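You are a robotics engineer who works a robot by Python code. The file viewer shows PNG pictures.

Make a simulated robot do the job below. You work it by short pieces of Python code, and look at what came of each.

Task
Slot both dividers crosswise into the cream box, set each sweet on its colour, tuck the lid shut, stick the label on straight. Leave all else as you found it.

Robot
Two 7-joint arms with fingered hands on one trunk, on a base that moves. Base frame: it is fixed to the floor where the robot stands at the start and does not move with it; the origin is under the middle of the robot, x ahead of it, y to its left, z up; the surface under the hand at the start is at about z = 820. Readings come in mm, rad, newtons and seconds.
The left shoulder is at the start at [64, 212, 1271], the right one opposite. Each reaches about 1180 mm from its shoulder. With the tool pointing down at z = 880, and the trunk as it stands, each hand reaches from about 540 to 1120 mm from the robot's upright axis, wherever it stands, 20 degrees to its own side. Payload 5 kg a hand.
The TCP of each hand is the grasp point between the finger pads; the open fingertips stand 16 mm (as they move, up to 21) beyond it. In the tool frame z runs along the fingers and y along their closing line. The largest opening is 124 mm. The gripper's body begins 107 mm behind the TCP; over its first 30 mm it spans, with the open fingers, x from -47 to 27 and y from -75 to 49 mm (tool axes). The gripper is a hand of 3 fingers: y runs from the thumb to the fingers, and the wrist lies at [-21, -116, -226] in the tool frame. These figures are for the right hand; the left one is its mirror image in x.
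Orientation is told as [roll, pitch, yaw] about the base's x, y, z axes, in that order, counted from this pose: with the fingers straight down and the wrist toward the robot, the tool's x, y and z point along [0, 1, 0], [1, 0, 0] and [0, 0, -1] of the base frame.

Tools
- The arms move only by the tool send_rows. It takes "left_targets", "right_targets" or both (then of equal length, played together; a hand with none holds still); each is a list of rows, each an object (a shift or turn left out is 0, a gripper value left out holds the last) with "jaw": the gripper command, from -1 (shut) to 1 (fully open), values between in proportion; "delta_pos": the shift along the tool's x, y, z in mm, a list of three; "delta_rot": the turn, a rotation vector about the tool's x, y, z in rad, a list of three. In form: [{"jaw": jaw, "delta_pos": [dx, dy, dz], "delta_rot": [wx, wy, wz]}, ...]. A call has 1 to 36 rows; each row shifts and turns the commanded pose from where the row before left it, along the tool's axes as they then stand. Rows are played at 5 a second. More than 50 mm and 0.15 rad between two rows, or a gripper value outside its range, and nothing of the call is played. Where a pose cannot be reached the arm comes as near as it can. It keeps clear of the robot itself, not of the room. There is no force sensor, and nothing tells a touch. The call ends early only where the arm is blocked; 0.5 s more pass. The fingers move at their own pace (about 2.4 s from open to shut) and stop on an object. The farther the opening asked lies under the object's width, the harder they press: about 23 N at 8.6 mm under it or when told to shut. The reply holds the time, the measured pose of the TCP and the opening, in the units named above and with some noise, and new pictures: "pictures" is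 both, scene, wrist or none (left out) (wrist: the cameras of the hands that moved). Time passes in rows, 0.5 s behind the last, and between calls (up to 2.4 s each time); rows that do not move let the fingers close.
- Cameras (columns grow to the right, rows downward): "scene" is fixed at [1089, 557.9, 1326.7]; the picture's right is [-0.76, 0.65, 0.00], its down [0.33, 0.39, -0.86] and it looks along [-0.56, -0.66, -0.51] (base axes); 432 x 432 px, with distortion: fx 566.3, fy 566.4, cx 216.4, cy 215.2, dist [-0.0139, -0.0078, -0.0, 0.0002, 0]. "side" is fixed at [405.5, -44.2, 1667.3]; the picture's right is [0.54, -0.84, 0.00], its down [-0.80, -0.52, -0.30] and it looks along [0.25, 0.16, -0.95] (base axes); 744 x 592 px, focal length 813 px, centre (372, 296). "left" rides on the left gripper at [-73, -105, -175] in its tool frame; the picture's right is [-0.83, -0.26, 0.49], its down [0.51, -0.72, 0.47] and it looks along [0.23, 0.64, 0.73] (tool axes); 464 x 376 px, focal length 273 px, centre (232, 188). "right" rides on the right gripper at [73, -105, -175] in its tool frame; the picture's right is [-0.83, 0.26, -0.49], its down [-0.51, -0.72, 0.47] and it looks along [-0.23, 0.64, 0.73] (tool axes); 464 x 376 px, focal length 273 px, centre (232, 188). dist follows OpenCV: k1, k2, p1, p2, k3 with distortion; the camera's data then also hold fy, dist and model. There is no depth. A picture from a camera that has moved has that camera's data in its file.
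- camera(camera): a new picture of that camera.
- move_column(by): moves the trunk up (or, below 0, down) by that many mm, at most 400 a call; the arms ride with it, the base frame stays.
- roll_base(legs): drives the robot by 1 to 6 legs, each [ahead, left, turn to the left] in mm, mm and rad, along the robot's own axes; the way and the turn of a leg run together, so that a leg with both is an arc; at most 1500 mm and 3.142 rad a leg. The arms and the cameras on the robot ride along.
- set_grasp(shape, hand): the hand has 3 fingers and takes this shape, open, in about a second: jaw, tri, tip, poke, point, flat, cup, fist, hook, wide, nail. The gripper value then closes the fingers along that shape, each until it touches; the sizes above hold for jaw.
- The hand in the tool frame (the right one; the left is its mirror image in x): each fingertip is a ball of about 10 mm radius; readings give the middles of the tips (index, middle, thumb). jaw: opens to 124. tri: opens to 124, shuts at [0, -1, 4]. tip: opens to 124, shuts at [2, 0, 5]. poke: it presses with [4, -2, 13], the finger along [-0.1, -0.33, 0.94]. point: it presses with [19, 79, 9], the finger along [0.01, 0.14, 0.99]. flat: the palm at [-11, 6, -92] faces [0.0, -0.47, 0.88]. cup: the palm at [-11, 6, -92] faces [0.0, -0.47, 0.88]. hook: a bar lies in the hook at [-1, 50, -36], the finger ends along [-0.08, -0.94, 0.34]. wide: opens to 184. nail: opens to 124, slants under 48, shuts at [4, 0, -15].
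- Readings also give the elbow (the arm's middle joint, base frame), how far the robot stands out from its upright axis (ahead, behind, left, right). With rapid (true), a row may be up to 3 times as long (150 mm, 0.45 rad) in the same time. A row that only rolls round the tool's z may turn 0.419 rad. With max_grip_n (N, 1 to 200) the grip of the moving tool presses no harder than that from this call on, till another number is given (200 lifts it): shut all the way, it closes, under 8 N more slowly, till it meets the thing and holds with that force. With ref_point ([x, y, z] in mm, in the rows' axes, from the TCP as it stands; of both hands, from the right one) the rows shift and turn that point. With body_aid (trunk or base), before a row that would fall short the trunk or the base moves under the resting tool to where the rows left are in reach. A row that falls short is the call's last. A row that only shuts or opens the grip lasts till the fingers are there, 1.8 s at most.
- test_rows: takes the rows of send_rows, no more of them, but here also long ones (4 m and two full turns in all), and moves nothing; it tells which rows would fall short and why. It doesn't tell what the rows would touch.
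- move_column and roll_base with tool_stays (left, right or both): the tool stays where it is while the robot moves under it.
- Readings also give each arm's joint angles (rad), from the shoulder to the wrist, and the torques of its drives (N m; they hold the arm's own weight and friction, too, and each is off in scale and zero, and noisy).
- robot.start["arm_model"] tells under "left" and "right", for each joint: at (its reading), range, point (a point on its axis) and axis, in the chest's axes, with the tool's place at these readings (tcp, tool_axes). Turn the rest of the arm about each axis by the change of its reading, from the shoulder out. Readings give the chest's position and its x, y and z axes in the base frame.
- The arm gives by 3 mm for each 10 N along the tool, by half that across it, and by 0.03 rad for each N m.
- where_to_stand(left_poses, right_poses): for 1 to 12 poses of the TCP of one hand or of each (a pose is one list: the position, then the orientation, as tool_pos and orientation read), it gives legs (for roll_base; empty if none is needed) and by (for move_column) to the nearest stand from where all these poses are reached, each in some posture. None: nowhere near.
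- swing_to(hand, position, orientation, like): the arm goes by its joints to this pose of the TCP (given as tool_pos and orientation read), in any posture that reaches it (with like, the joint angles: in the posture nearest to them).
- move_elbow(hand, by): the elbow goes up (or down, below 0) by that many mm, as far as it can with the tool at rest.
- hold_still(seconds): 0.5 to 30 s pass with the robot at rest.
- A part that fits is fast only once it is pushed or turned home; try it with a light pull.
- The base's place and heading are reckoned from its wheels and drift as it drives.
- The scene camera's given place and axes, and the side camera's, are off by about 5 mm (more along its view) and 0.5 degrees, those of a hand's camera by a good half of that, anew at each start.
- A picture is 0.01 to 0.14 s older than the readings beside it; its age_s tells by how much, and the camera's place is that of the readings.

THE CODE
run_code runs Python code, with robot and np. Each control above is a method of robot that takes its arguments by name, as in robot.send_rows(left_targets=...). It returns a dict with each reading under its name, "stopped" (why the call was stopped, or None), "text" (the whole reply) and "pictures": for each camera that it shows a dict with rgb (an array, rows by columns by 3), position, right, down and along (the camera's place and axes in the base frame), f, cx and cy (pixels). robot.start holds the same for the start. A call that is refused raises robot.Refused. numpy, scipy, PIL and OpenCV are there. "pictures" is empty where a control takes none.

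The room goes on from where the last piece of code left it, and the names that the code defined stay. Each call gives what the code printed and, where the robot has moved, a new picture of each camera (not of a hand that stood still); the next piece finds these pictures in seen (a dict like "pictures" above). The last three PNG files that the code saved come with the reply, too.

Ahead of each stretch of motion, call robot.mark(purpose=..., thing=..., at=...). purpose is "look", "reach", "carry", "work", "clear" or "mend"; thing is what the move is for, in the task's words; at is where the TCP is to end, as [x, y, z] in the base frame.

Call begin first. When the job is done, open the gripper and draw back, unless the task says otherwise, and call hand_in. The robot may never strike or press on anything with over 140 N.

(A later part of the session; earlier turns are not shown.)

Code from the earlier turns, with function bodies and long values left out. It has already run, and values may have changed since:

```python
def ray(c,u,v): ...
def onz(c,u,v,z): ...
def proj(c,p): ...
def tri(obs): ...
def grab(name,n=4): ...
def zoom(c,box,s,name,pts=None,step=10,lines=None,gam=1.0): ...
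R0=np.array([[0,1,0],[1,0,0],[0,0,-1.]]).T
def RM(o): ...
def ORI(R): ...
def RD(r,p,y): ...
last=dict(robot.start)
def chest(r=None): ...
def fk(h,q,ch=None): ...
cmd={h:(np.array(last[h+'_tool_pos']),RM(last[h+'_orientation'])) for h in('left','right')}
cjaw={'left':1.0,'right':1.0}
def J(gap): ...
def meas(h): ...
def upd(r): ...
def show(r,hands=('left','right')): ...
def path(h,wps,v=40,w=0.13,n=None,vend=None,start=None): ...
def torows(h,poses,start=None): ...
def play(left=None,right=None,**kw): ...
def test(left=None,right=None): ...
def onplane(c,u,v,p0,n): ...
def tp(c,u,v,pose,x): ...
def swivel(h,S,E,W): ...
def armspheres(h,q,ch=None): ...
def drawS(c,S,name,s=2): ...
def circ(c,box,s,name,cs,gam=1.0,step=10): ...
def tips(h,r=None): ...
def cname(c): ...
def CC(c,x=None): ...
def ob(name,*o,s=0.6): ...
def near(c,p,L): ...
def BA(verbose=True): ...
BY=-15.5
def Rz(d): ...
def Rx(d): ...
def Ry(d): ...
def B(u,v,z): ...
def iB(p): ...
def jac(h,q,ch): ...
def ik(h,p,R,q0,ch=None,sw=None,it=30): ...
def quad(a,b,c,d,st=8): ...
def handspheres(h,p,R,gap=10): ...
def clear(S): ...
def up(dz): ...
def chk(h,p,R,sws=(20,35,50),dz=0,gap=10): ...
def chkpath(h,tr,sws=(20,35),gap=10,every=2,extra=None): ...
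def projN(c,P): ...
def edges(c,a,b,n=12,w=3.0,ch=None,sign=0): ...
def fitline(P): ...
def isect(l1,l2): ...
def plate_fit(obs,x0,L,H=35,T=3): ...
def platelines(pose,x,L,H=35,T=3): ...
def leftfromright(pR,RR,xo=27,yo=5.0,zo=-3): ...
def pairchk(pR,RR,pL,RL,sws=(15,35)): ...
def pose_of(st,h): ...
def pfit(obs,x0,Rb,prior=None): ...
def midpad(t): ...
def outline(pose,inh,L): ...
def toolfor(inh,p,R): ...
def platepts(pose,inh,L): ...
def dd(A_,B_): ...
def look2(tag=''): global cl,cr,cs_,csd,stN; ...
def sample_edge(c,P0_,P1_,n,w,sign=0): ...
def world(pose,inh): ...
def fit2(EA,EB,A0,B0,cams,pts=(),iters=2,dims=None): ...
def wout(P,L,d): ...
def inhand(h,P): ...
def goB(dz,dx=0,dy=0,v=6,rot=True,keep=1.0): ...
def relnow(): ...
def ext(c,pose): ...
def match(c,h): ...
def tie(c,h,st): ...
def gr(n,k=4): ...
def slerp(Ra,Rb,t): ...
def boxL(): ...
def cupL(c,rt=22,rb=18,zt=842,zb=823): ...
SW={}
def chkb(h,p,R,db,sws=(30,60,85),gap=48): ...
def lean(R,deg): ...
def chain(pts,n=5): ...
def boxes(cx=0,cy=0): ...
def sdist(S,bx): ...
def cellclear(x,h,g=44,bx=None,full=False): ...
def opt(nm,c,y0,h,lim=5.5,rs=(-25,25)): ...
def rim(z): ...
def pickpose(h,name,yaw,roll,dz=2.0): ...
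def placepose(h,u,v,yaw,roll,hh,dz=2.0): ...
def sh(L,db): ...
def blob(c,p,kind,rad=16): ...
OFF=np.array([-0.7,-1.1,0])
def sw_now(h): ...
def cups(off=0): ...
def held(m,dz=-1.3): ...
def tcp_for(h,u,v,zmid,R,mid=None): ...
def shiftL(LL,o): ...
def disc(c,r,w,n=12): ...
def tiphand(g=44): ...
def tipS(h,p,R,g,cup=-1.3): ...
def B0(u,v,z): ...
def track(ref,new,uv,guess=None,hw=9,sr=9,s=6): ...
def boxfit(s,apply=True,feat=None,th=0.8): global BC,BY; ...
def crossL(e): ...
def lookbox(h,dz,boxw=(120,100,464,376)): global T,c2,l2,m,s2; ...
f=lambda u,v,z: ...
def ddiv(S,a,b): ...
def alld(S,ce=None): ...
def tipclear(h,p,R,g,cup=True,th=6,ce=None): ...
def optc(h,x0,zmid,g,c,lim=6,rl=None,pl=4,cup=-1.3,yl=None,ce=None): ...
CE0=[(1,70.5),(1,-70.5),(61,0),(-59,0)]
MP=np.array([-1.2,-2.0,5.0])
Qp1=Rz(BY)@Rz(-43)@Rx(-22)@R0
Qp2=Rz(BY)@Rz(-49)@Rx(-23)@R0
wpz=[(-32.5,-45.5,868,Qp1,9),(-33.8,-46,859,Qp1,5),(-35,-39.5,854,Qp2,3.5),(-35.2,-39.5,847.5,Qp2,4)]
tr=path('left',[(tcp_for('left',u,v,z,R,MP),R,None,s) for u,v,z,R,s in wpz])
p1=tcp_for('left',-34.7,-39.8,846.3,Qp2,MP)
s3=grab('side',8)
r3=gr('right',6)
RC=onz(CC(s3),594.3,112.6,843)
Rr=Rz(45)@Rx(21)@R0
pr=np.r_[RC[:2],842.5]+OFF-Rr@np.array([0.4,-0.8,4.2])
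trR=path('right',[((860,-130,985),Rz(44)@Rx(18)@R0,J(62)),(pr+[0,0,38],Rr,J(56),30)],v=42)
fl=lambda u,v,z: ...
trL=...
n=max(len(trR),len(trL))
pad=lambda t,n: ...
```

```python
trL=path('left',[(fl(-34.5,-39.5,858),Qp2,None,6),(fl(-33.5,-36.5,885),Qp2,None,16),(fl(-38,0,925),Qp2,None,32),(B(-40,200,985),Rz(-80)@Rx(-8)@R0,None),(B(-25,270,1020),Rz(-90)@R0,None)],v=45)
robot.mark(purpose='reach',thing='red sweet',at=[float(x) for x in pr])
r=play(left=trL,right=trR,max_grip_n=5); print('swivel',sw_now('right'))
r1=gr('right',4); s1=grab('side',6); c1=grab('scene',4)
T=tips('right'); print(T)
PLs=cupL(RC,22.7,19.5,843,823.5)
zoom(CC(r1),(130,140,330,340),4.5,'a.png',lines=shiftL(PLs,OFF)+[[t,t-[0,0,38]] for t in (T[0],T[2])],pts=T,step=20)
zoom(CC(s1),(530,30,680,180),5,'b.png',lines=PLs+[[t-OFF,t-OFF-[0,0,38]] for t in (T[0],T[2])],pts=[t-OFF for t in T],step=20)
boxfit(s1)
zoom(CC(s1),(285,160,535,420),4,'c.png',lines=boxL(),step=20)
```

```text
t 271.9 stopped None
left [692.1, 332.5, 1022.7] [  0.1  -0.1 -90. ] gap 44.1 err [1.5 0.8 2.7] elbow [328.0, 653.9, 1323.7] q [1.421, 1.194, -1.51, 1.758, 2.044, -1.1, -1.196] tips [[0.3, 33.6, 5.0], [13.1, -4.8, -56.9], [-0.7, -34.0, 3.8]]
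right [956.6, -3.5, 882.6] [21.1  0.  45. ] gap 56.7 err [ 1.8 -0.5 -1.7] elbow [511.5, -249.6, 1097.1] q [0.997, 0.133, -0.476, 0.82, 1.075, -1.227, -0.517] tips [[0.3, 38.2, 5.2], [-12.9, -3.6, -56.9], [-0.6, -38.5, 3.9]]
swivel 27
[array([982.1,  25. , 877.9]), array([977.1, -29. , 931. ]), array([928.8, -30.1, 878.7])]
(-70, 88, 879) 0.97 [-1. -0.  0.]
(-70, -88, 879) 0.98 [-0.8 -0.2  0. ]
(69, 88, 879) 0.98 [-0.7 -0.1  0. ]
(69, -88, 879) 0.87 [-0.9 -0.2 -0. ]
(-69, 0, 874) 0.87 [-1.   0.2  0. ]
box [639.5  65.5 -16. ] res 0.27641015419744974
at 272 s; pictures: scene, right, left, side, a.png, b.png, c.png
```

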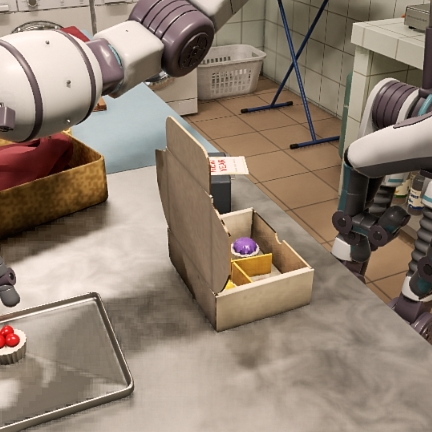

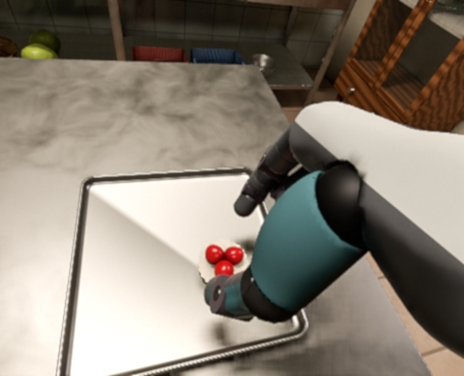

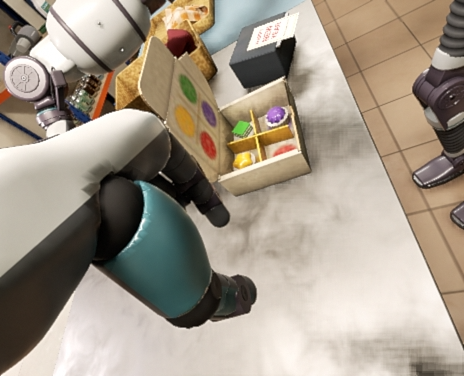

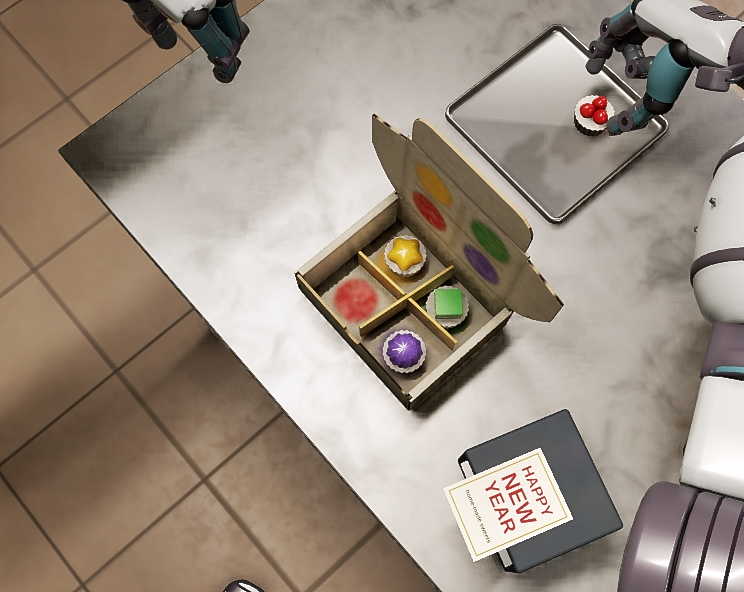

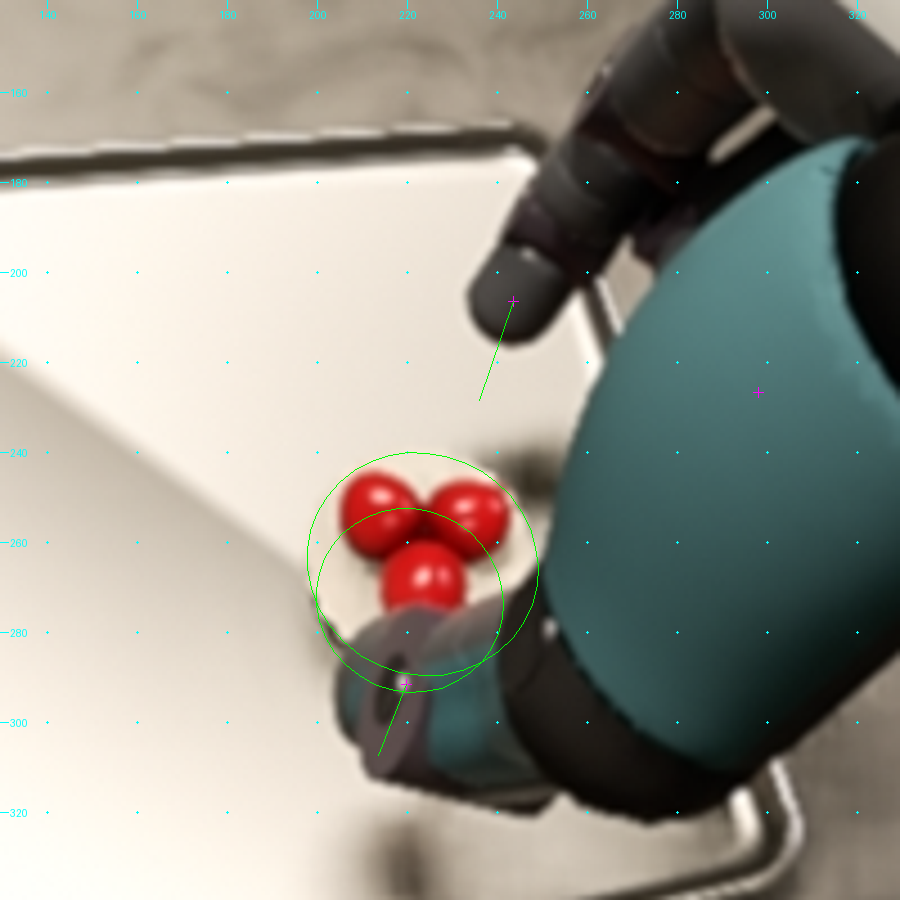

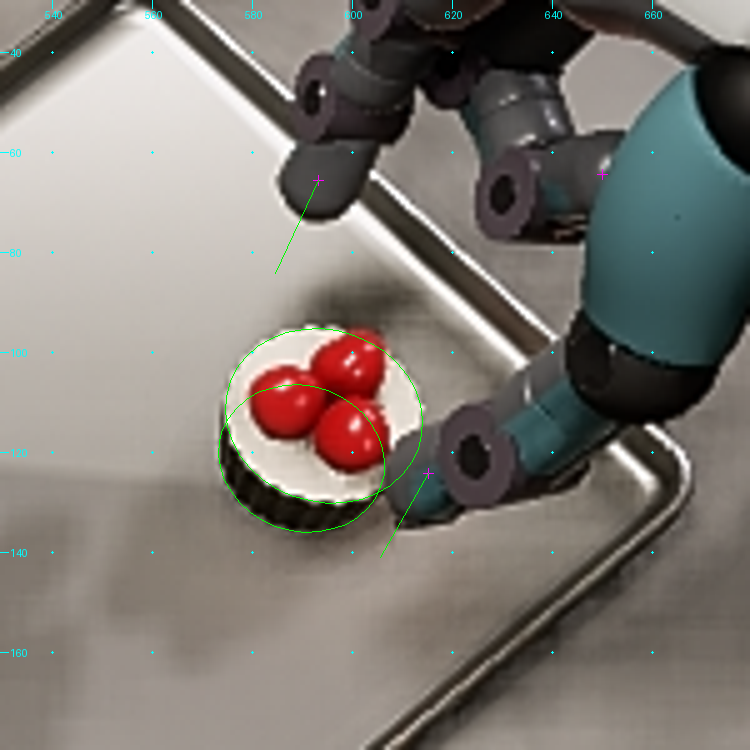

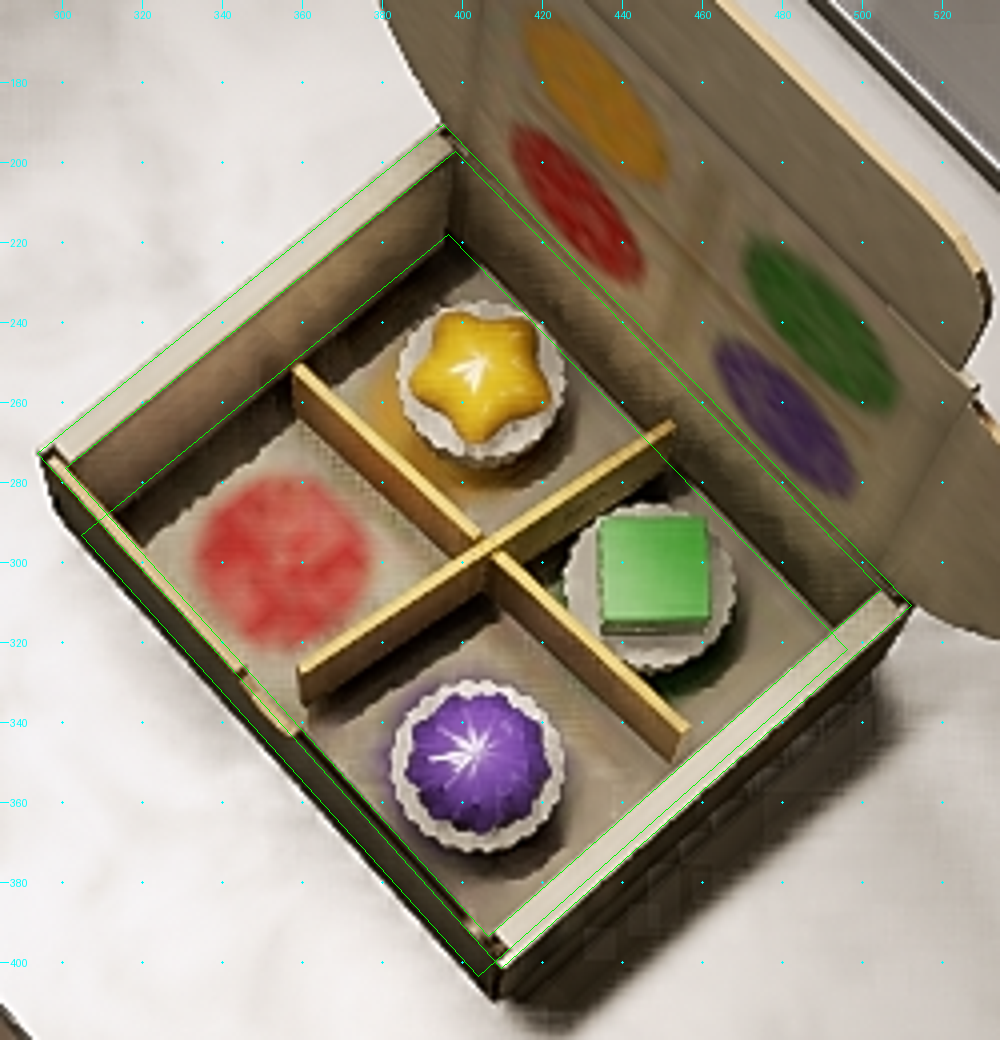

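```python
S1=CC(s1); zp=lambda x,y,z:iB(onz(S1,285+x/4-.5,160+y/4-.5,z))
CE=[tuple(zp(x,y,856.3)[:2]) for x,y in((299,368),(686,731),(671,424),(301,671))]; print(np.round(CE,1))
print('y',zp(482,381,842.5),'g',zp(651,587,842.5),'p',zp(479,767,842.5))
pr2=pr+[-0.6,0.6,0]
tr=path('right',[(pr2,Rr,None)],v=12)
r=play(right=tr); T=tips('right'); m=(T[0]+T[2])/2; print(T,m-OFF-RC)
r1=gr('right',4); s1=grab('side',4)
zoom(CC(r1),(160,170,300,310),6,'a.png',lines=shiftL(PLs,OFF)+[[T[0],T[2]]],pts=T+[m],step=20)
zoom(CC(s1),(540,50,660,170),7,'b.png',lines=PLs+[[T[0]-OFF,T[2]-OFF]],pts=[t-OFF for t in T]+[m-OFF],step=20)
```

```text
[[  1.3  68.8]
 [ 10.5 -72.4]
 [ 65.1  -8.5]
 [-53.6   5.3]]
y [ 39.5  37.2 842.5] g [ 34.1 -35.9 842.5] p [-33.3 -42.1 842.5]
t 273.2 stopped None
right [954.3, -1.7, 845.7] [21.1 -0.1 45. ] gap 56.7 err [ 0.1  0.7 -0.6] elbow [510.5, -237.1, 1096.8] q [0.99, 0.11, -0.469, 0.74, 1.08, -1.178, -0.585] tips [[0.3, 38.2, 5.2], [-12.9, -3.6, -56.9], [-0.6, -38.5, 3.9]]
[array([979.8,  26.9, 841. ]), array([974.7, -27.3, 894.1]), array([926.5, -28.3, 841.8])] [ 0.3  1.5 -1.6]
at 273 s; pictures: scene, right, side, a.png, b.png
```

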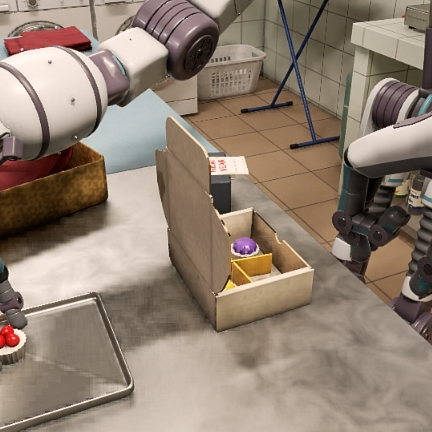

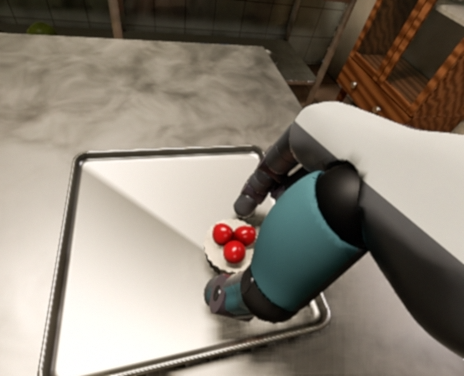

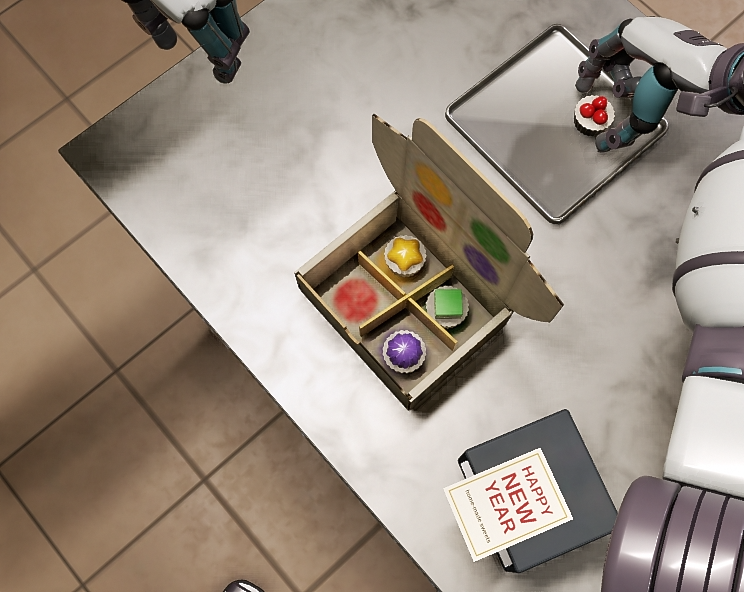

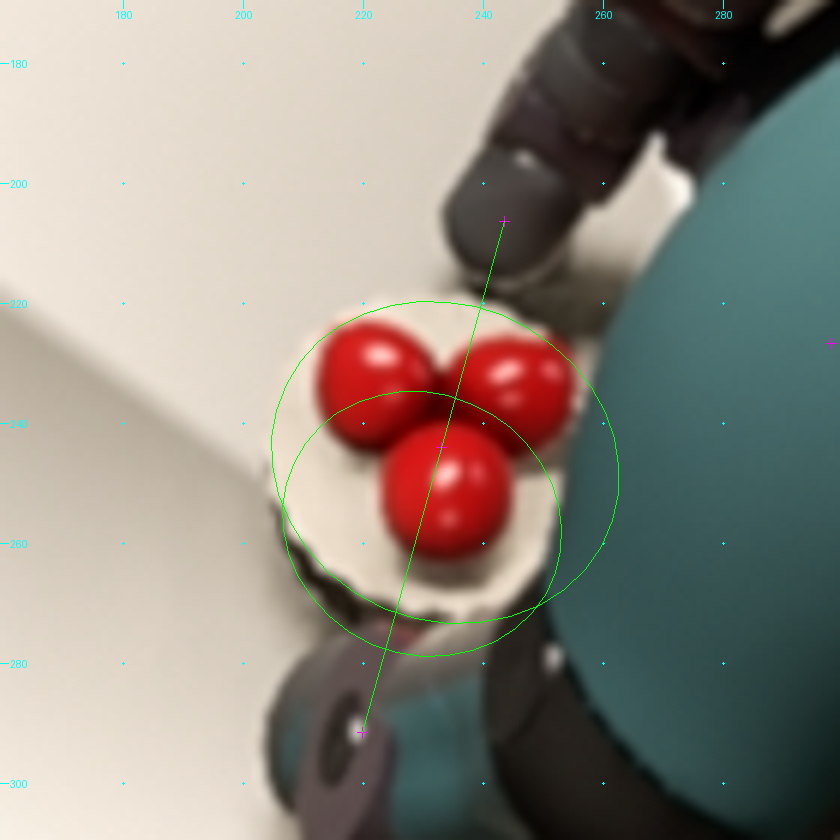

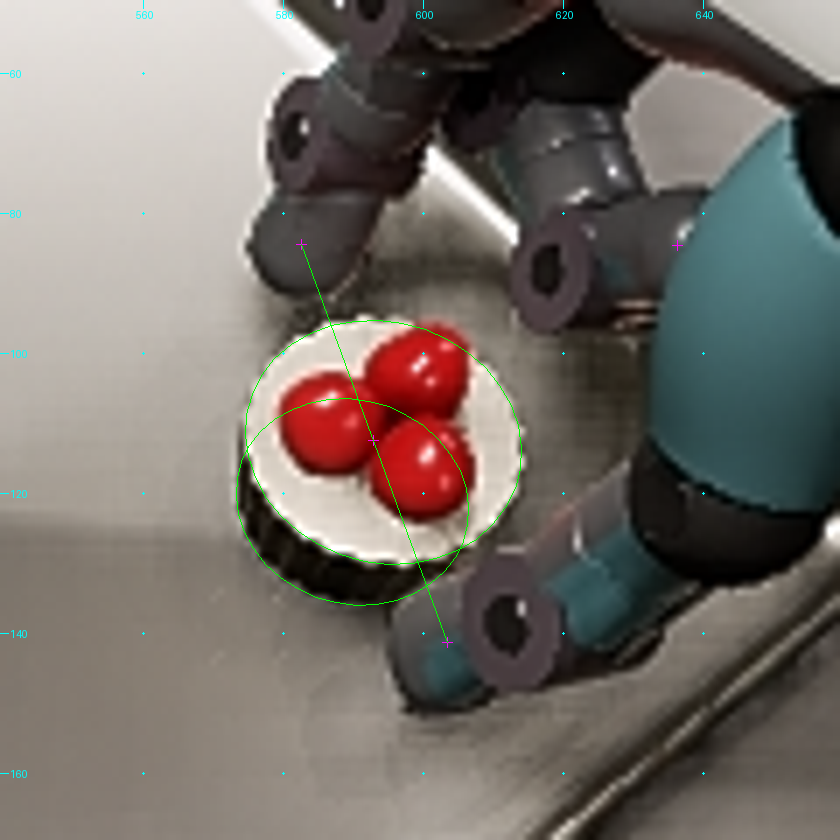

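```python
r=play(right=[(pr2,Rr,J(30))]*3,max_grip_n=5); T=tips('right'); m=(T[0]+T[2])/2; print(T,m-OFF-RC)
ft=np.array(last['right_fingertips']); MR=(ft[0]+ft[2])/2; print(MR,np.linalg.norm(ft[0]-ft[2]))
r1=gr('right',4); s1=grab('side',4)
zoom(CC(r1),(160,170,300,310),6,'a.png',lines=held(m,1.5)+[[T[0],T[2]]],pts=T+[m],step=20)
zoom(CC(s1),(540,50,660,170),7,'b.png',lines=held(m-OFF,1.5)+[[T[0]-OFF,T[2]-OFF]],pts=[t-OFF for t in T]+[m-OFF],step=20)
for zm in(864,858,852): optc('right',[-34,43,47,0,21],zm,40,(-32,41),lim=9,rl=(18,24),cup=1.5,pl=2)
CE1=[CE[0],CE[1],(65,-3),(-54.5,-2)]
for zm in(848,845):
    for g in (40,45): optc('right',[-34,41,49,0,21],zm,g,(-32,39),lim=8,rl=(18,24),cup=1.5,ce=CE1,pl=2)
```

```text
t 274.7 stopped None
right [954.3, -2.2, 845.7] [21.1 -0.1 45. ] gap 40.9 err [ 0.1  0.2 -0.6] elbow [510.5, -237.1, 1096.8] q [0.988, 0.112, -0.469, 0.742, 1.08, -1.178, -0.583] tips [[0.9, 29.7, 5.2], [-13.6, -5.4, -67.2], [-0.2, -30.4, 4.0]]
[array([973.4,  20.7, 841.2]), array([976.6, -32.2, 903.5]), array([931.9, -22.8, 841.9])] [-0.2  1.2 -1.5]
[ 0.3 -0.3  4.6] 60.122042546806405
864 40 [-31.6  41.9  45.   -1.5  24. ] {'front': 4.5, 'left': 4.6, 'long': 4.5, 'short': 4.6}
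858 40 [-33.5  41.3  46.2   2.   24. ] {'front': 2.2, 'left': 2.2, 'long': 2.1, 'short': 1.9}
852 40 [-34.8  43.   46.9   1.2  24. ] {'front': 0.3, 'left': 0.3, 'long': 0.2, 'short': 0.2}
848 40 [-34.4  40.9  50.   -1.7  21.8] {'front': 1.2, 'left': 1.0, 'long': 0.9, 'short': 0.8}
848 45 [-35.2  41.3  49.7  -1.   24. ] {'front': -0.4, 'left': -0.5, 'long': -0.4, 'short': -0.6}
845 40 [-38.2  40.3  52.7   1.7  22.3] {'front': 0.1, 'left': -0.4, 'long': -0.3, 'short': -0.4}
845 45 [-37.6  40.7  50.9   2.   24. ] {'front': -1.1, 'left': -1.4, 'long': -1.2, 'short': -1.2}
at 275 s; pictures: scene, right, side, a.png, b.png
```

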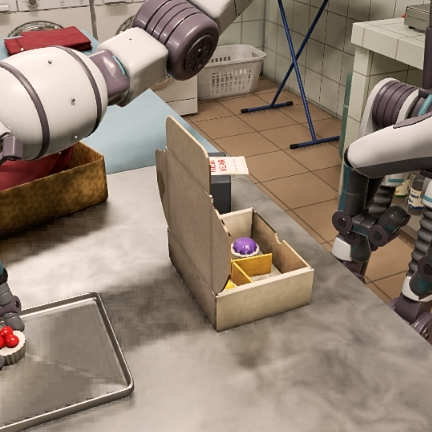

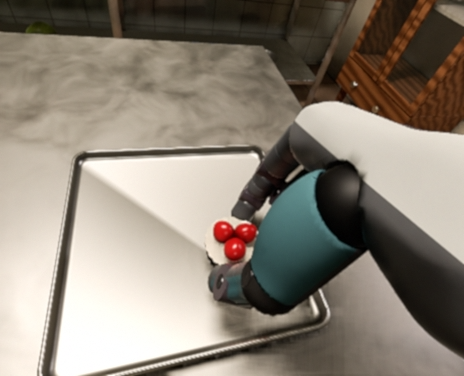

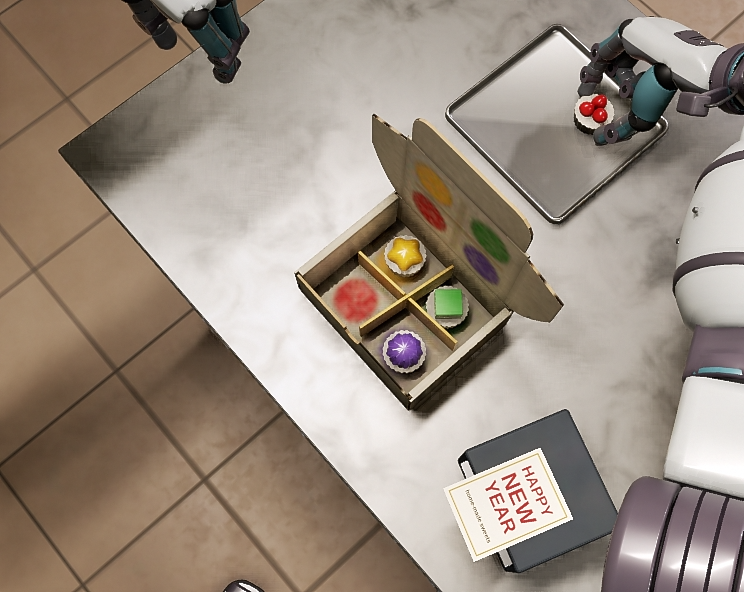

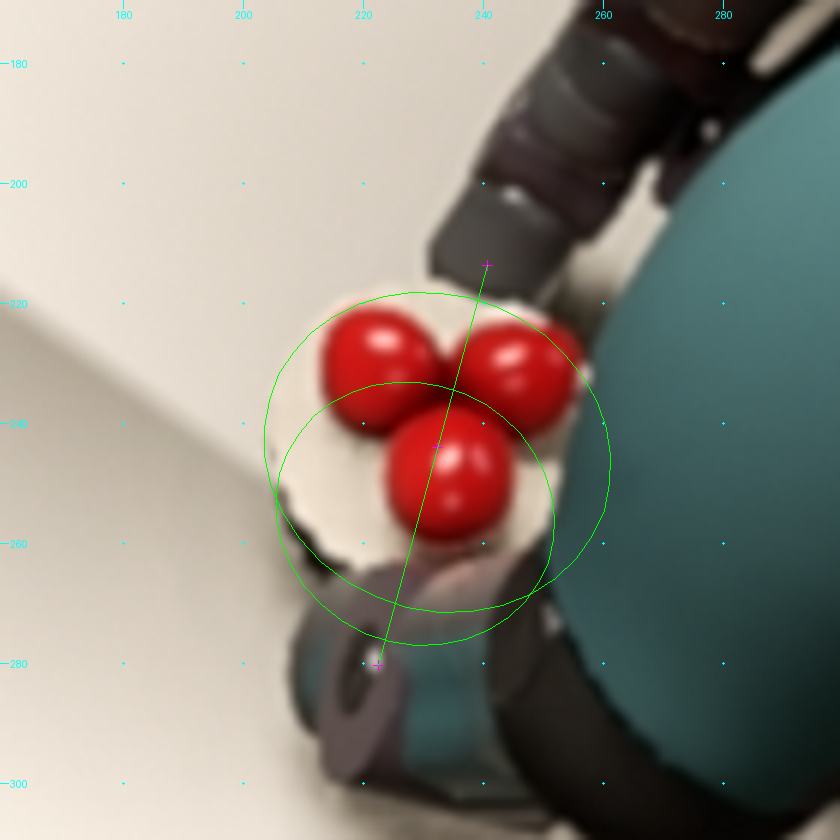

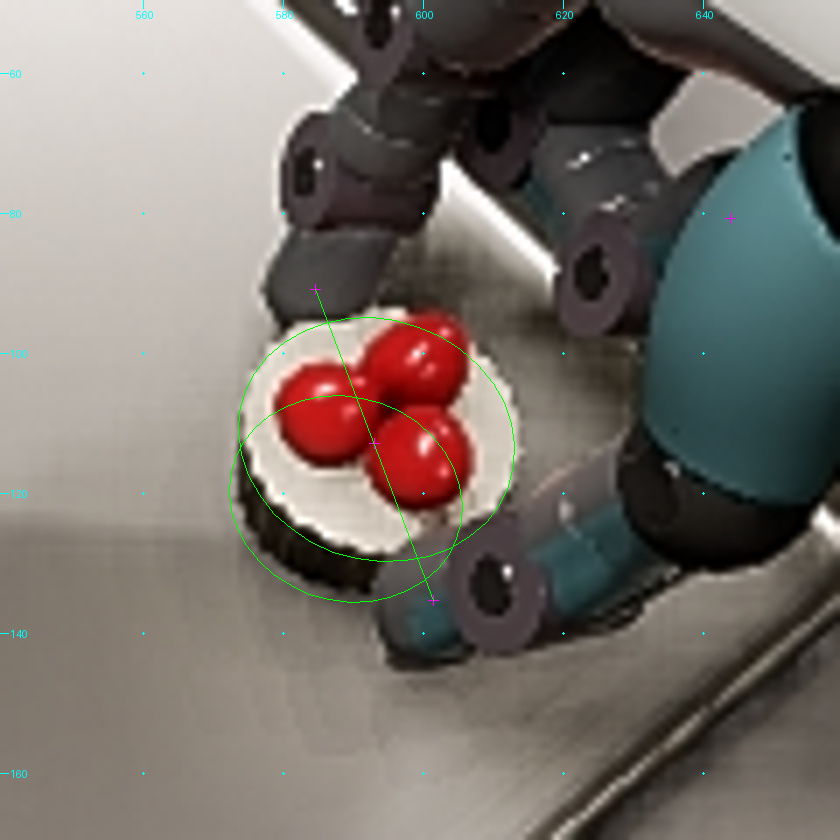

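```python
Qr1=Rz(BY)@Rz(46.5)@Rx(22)@R0; Qr2=Rz(BY)@Rz(49)@Rx(22.5)@R0
p,R=cmd['right']
wp=[(p+[0,-1,18],R,None,9),((920,-55,905),Rz(43)@Rx(21)@R0,None,30),((770,-190,955),Rz(38)@Rx(21)@R0,None),(B(30,-235,965),Rz(34)@Rx(21)@R0,None),(B(-38,-130,955),Qr1,None),(tcp_for('right',-37,10,925,Qr1,MR),Qr1,None,32),(tcp_for('right',-32,41.5,890,Qr1,MR),Qr1,None,16)]
tr=path('right',wp,v=42); print(len(tr))
for p,R,j in tr: print(np.round(iB(p)),tipclear('right',p,R,40,1.5,th=30),{k:v for k,v in clear(handspheres('right',p,R,40)+[(p+R@np.array([0,0,12]),26)]).items() if v<45})
chkpath('right',tr,sws=(10,20,30,45),gap=40)
pe=tcp_for('right',-34.5,40,847,Qr2,MR)
chkpath('right',[(pe,Qr2,None)],sws=(20,30,45),gap=40)
test(right=tr+[(pe,Qr2,None)])
```

```text
27
[321.  21. 849.] {} {'table': -5}
[321.  21. 855.] {} {'table': 0}
[321.  20. 865.] {} {'table': 9}
[318.   6. 880.] {} {'table': 23}
[309. -22. 897.] {} {'table': 39}
[298. -50. 910.] {} {}
[285. -86. 922.] {} {}
[ 268. -126.  933.] {} {}
[ 247. -164.  943.] {} {}
[ 222. -195.  951.] {} {}
[ 192. -211.  955.] {} {}
[ 152. -220.  959.] {} {}
[ 107. -229.  962.] {} {}
[  64. -235.  964.] {} {'disp': 43}
[  33. -236.  965.] {} {'disp': 36}
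[  11. -220.  964.] {} {'disp': 34}
[ -14. -183.  961.] {} {'disp': 31, 'lid': 42}
[ -34. -142.  956.] {} {'disp': 33, 'lid': 38}
[ -42. -109.  952.] {} {'lid': 39, 'walls': 37}
[-44. -75. 948.] {'lid': 27.4} {'lid': 29, 'walls': 33}
[-42. -42. 942.] {'lid': 25.1} {'lid': 27, 'walls': 30}
[-39. -13. 936.] {'lid': 21.5, 'wings': 29.9} {'lid': 23, 'walls': 26}
[-36.   7. 929.] {'lid': 18.7, 'wings': 25.1} {'lid': 20, 'walls': 22}
[-34.  21. 921.] {'front': 23.8, 'lid': 17.1, 'wings': 20.4} {'lid': 18, 'walls': 16}
[-33.  32. 909.] {'front': 16.6, 'left': 25.5, 'lid': 15.7, 'wings': 15.9} {'lid': 16, 'walls': 10}
[-31.  38. 899.] {'front': 11.0, 'left': 14.3, 'lid': 14.4, 'wings': 14.4, 'long': 26.9, 'short': 27.5} {'table': 42, 'lid': 15, 'walls': 7}
[-31.  39. 894.] {'front': 8.0, 'left': 9.8, 'lid': 13.6, 'wings': 13.6, 'long': 22.3, 'short': 24.6} {'table': 37, 'lid': 14, 'walls': 6}
right sw 10 arm {'table': 68, 'disp': 19, 'lid': 46, 'basket': 45} e 0.0
right sw 20 arm {'table': 59, 'disp': 26, 'lid': 49, 'basket': 52} e 0.0
right sw 30 arm {'table': 71, 'disp': 37, 'lid': 49, 'basket': 61} e 0.0
right sw 45 arm {'disp': 63, 'lid': 49, 'basket': 67} e 0.0
right hand {'table': 9, 'disp': 50, 'lid': 14, 'walls': 6, 'basket': 50}
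right sw 20 arm {'table': 56, 'disp': 6, 'lid': 45} e 0.0
right sw 30 arm {'table': 61, 'disp': 13, 'lid': 45} e 0.0
right sw 45 arm {'disp': 38, 'lid': 45} e 0.0
right hand {'table': 11, 'lid': 16, 'walls': 0}
every row is in reach
right fingertips at the last pose, as now bent (base frame): [[642.0, 129.0, 846.0], [635.0, 76.0, 907.0], [592.0, 96.0, 846.0]]
at 275 s; pictures: scene, side
```

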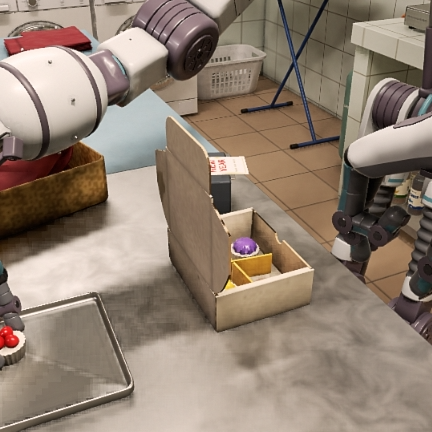

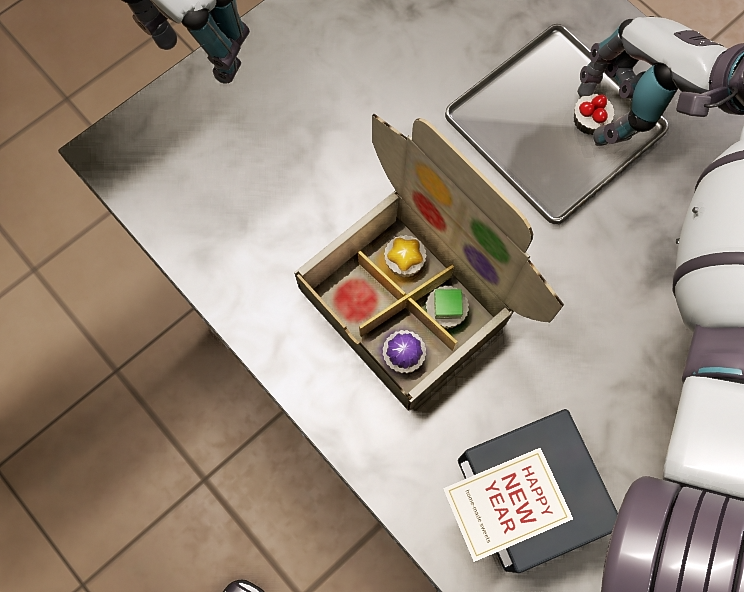

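```python
robot.mark(purpose='carry',thing='red sweet',at=[float(x) for x in pe])
r=play(right=tr); print('swivel',sw_now('right'),clear(armspheres('right',np.array(last['right_joint angles']))))
lookbox('right',1.5,(20,100,364,376))
```

```text
t 280.6 stopped None
right [618.9, 112.5, 893.0] [22.1  0.1 30.6] gap 40.9 err [-1.9  1.  -1.1] elbow [258.4, -293.8, 927.4] q [0.337, 0.236, -0.581, 2.007, 0.55, -1.326, 0.33] tips [[0.9, 29.7, 5.2], [-12.8, -4.0, -69.1], [-0.2, -30.4, 4.0]]
swivel 21 {'table': 58, 'disp': 26, 'lid': 49, 'walls': 128, 'basket': 172, 'basket2': 304}
mid [-34.1  42.  888.9] [array([-14. ,  64.3, 888.5]), array([ -7.6,  12. , 952.2]), array([-54.2,  19.6, 889.2])] [23.54, -4.23, 2.91, 12.84, 1.03, 1.69, 0.33]
at 281 s; pictures: scene, right, side, a.png, b.png, c.png
```

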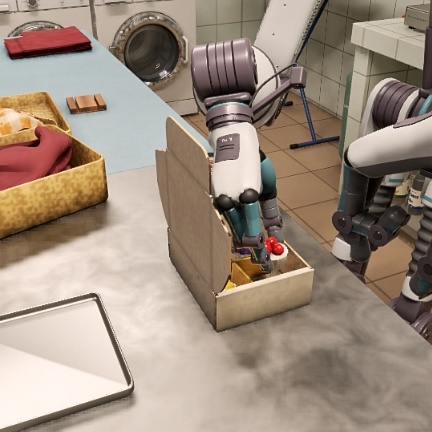

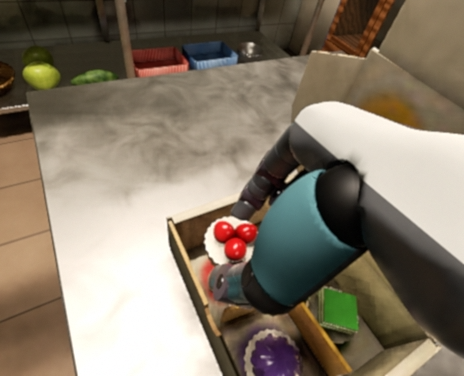

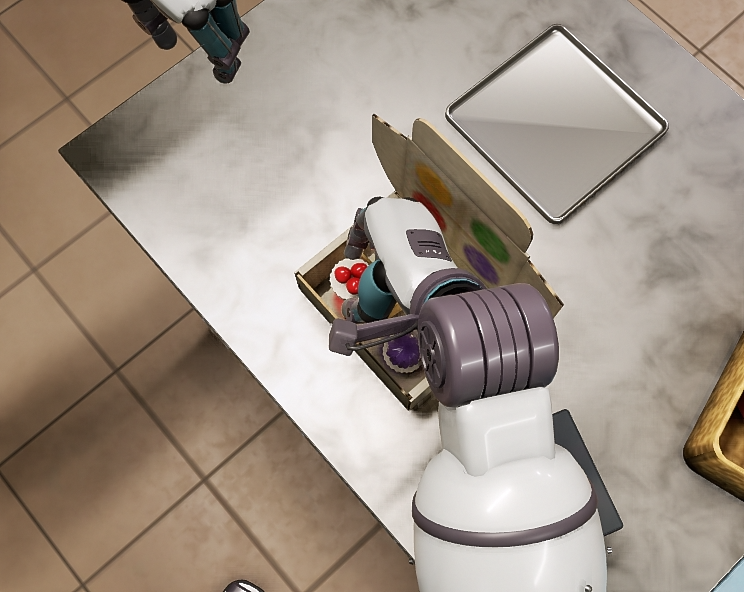

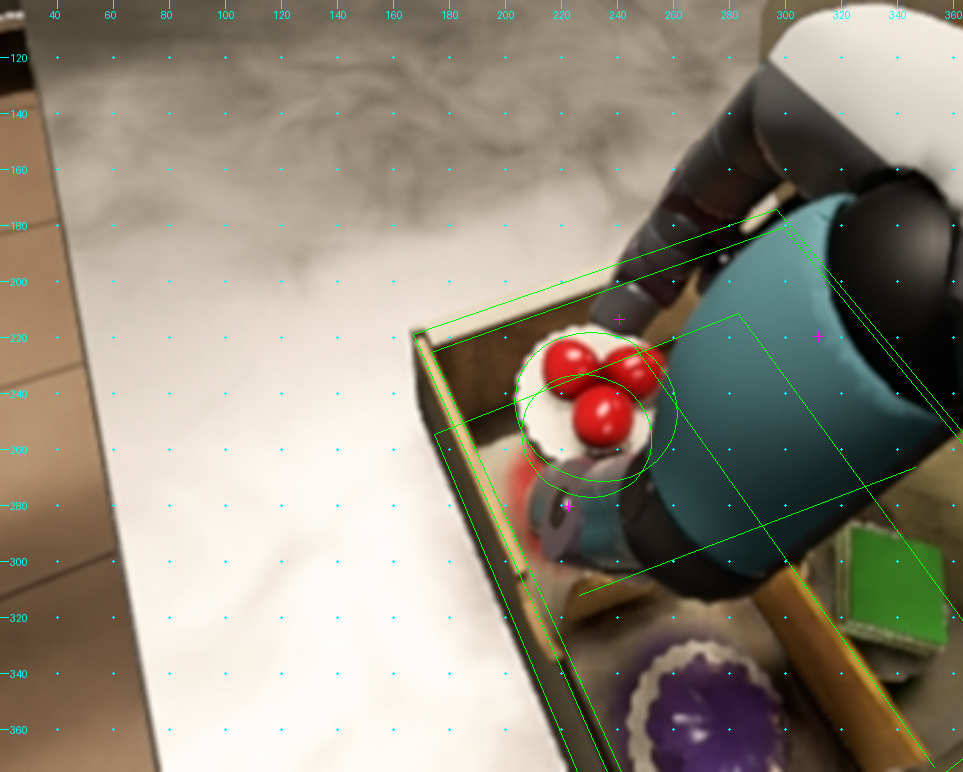

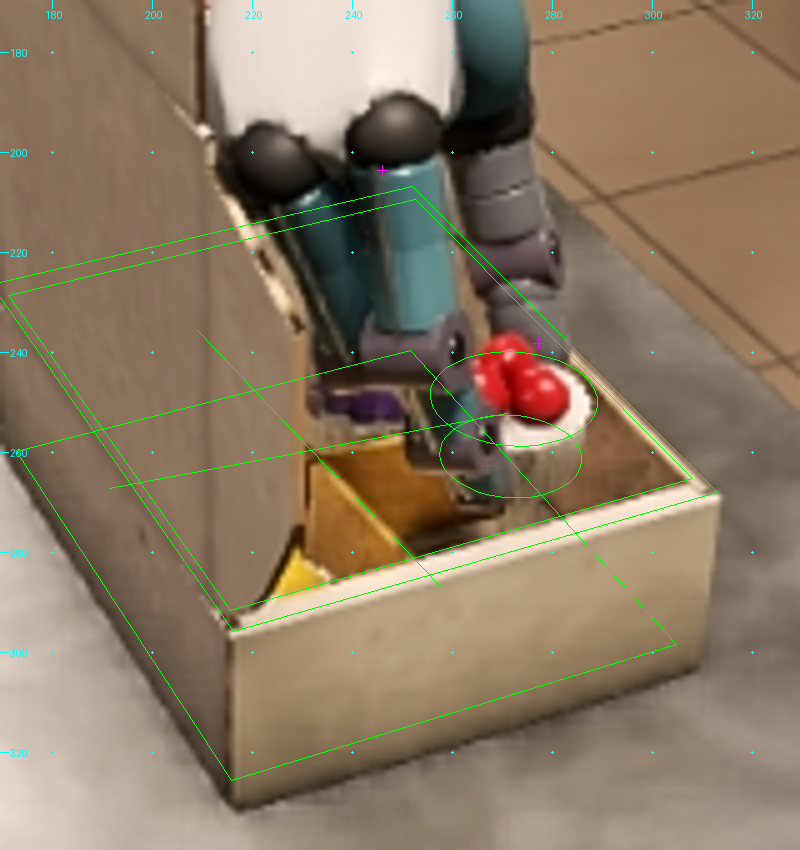

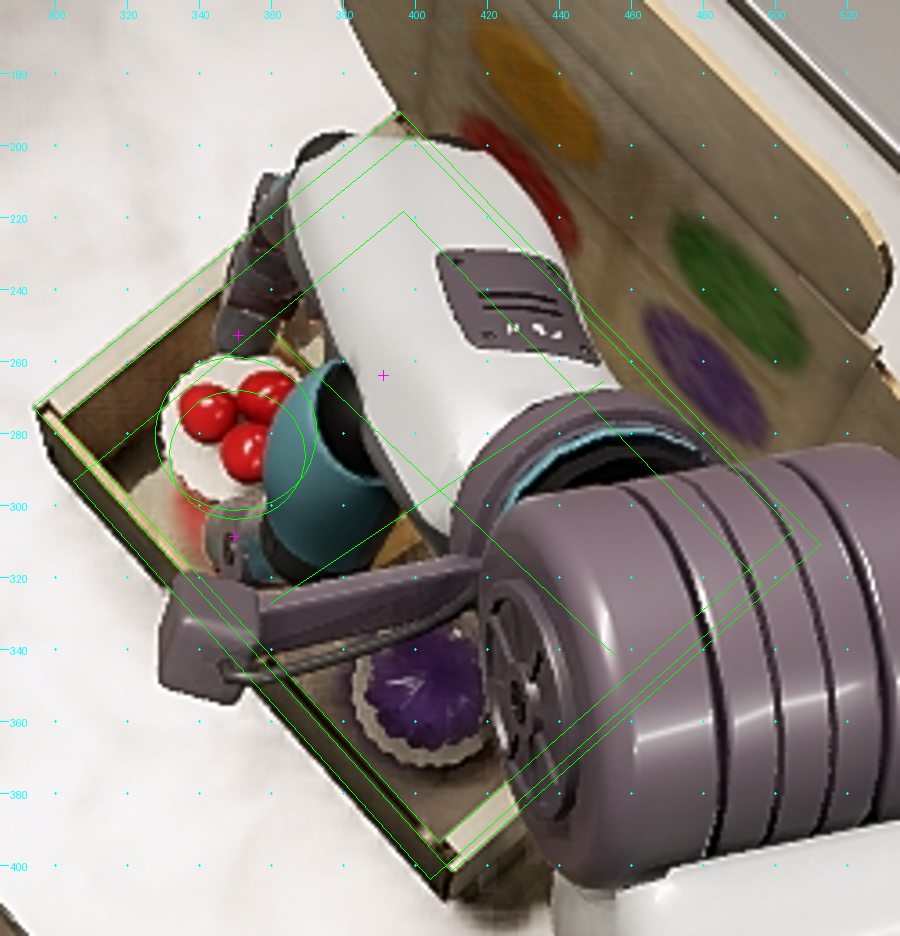

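```python
r=upd(robot.move_elbow(hand='right',by=170)); show(r,('right',)); print('swivel',sw_now('right'),clear(armspheres('right',np.array(last['right_joint angles']))))
T=tips('right'); m=(T[0]+T[2])/2; print(iB(m-OFF)); print(r['text'][:300])
```

```text
t 282.8 stopped None
right [619.2, 112.9, 892.8] [22.1  0.1 30.6] gap 40.8 err [-1.6  1.4 -1.3] elbow [417.1, -449.8, 1091.3] q [0.89, 0.618, -1.295, 2.005, 0.668, -0.922, 0.946] tips [[0.9, 29.7, 5.2], [-12.8, -4.0, -69.1], [0.1, -29.6, 3.0]]
swivel 66 {'table': 177, 'disp': 107, 'lid': 50, 'walls': 128, 'basket': 129, 'basket2': 198}
[-33.6  42.7 889.2]
t: 282.8
left_tool_pos: [691.9, 332.5, 1022.3]
left_orientation: [-0.001, -0.001, -1.571]
left_finger_gap: 44.1
left_shape: tip
left_fingertips: [[0.3, 33.6, 5.0], [13.1, -4.8, -56.9], [-0.7, -34.0, 3.8]]
left_joint angles: [1.421, 1.194, -1.51, 1.759, 2.042, -1.1, -1.194]
left_joint torques: [27.2,
at 283 s; pictures: scene, side
```

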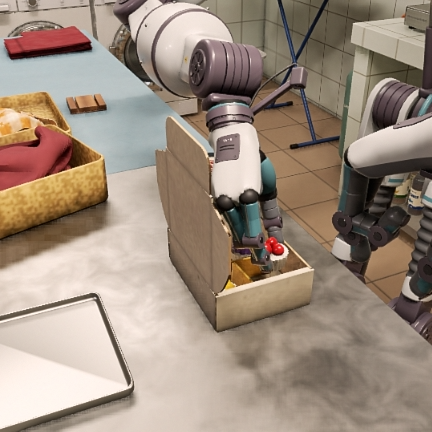

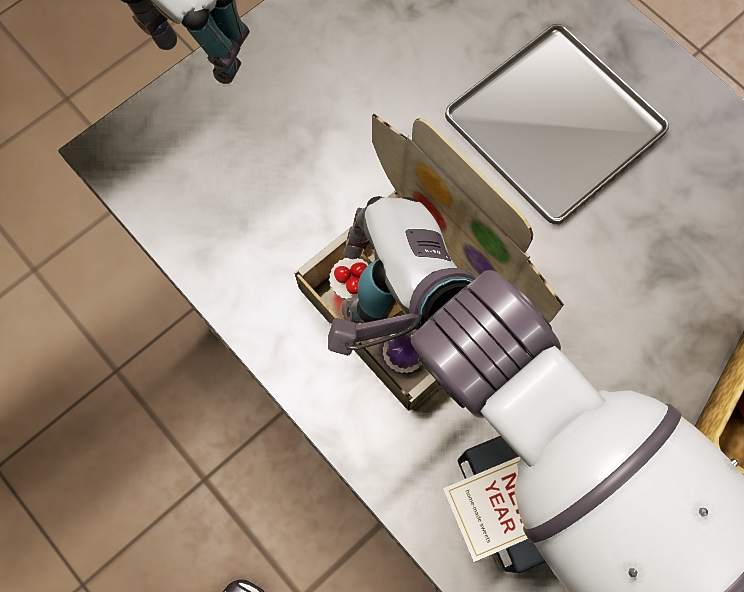

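```python
wpz=[(-31.5,41.8,868,Qr1,9),(-33,42,858,Qr1,6),(-33.8,41,848,Qr2,4)]
tr=path('right',[(tcp_for('right',u,v,z,R,MR),R,None,s) for u,v,z,R,s in wpz]); print(len(tr))
r=play(right=tr)
lookbox('right',1.5,(20,100,364,376))
```

```text
9
t 285.0 stopped None
right [619.8, 112.0, 850.5] [22.5  0.2 32.9] gap 40.8 err [ 0.8  0.5 -1.6] elbow [408.4, -448.1, 1081.7] q [0.862, 0.611, -1.321, 1.929, 0.689, -0.833, 0.866] tips [[0.9, 29.7, 5.2], [-12.8, -4.0, -69.1], [0.1, -29.6, 3.0]]
mid [-32.9  41.9 846.9] [array([-14. ,  64.8, 846. ]), array([ -5. ,  12.5, 909.4]), array([-51.8,  19.1, 847.9])] [32.22, 2.18, 12.0, 8.72, 0.52, 1.77, 0.29]
at 285 s; pictures: scene, right, side, a.png, b.png, c.png
```

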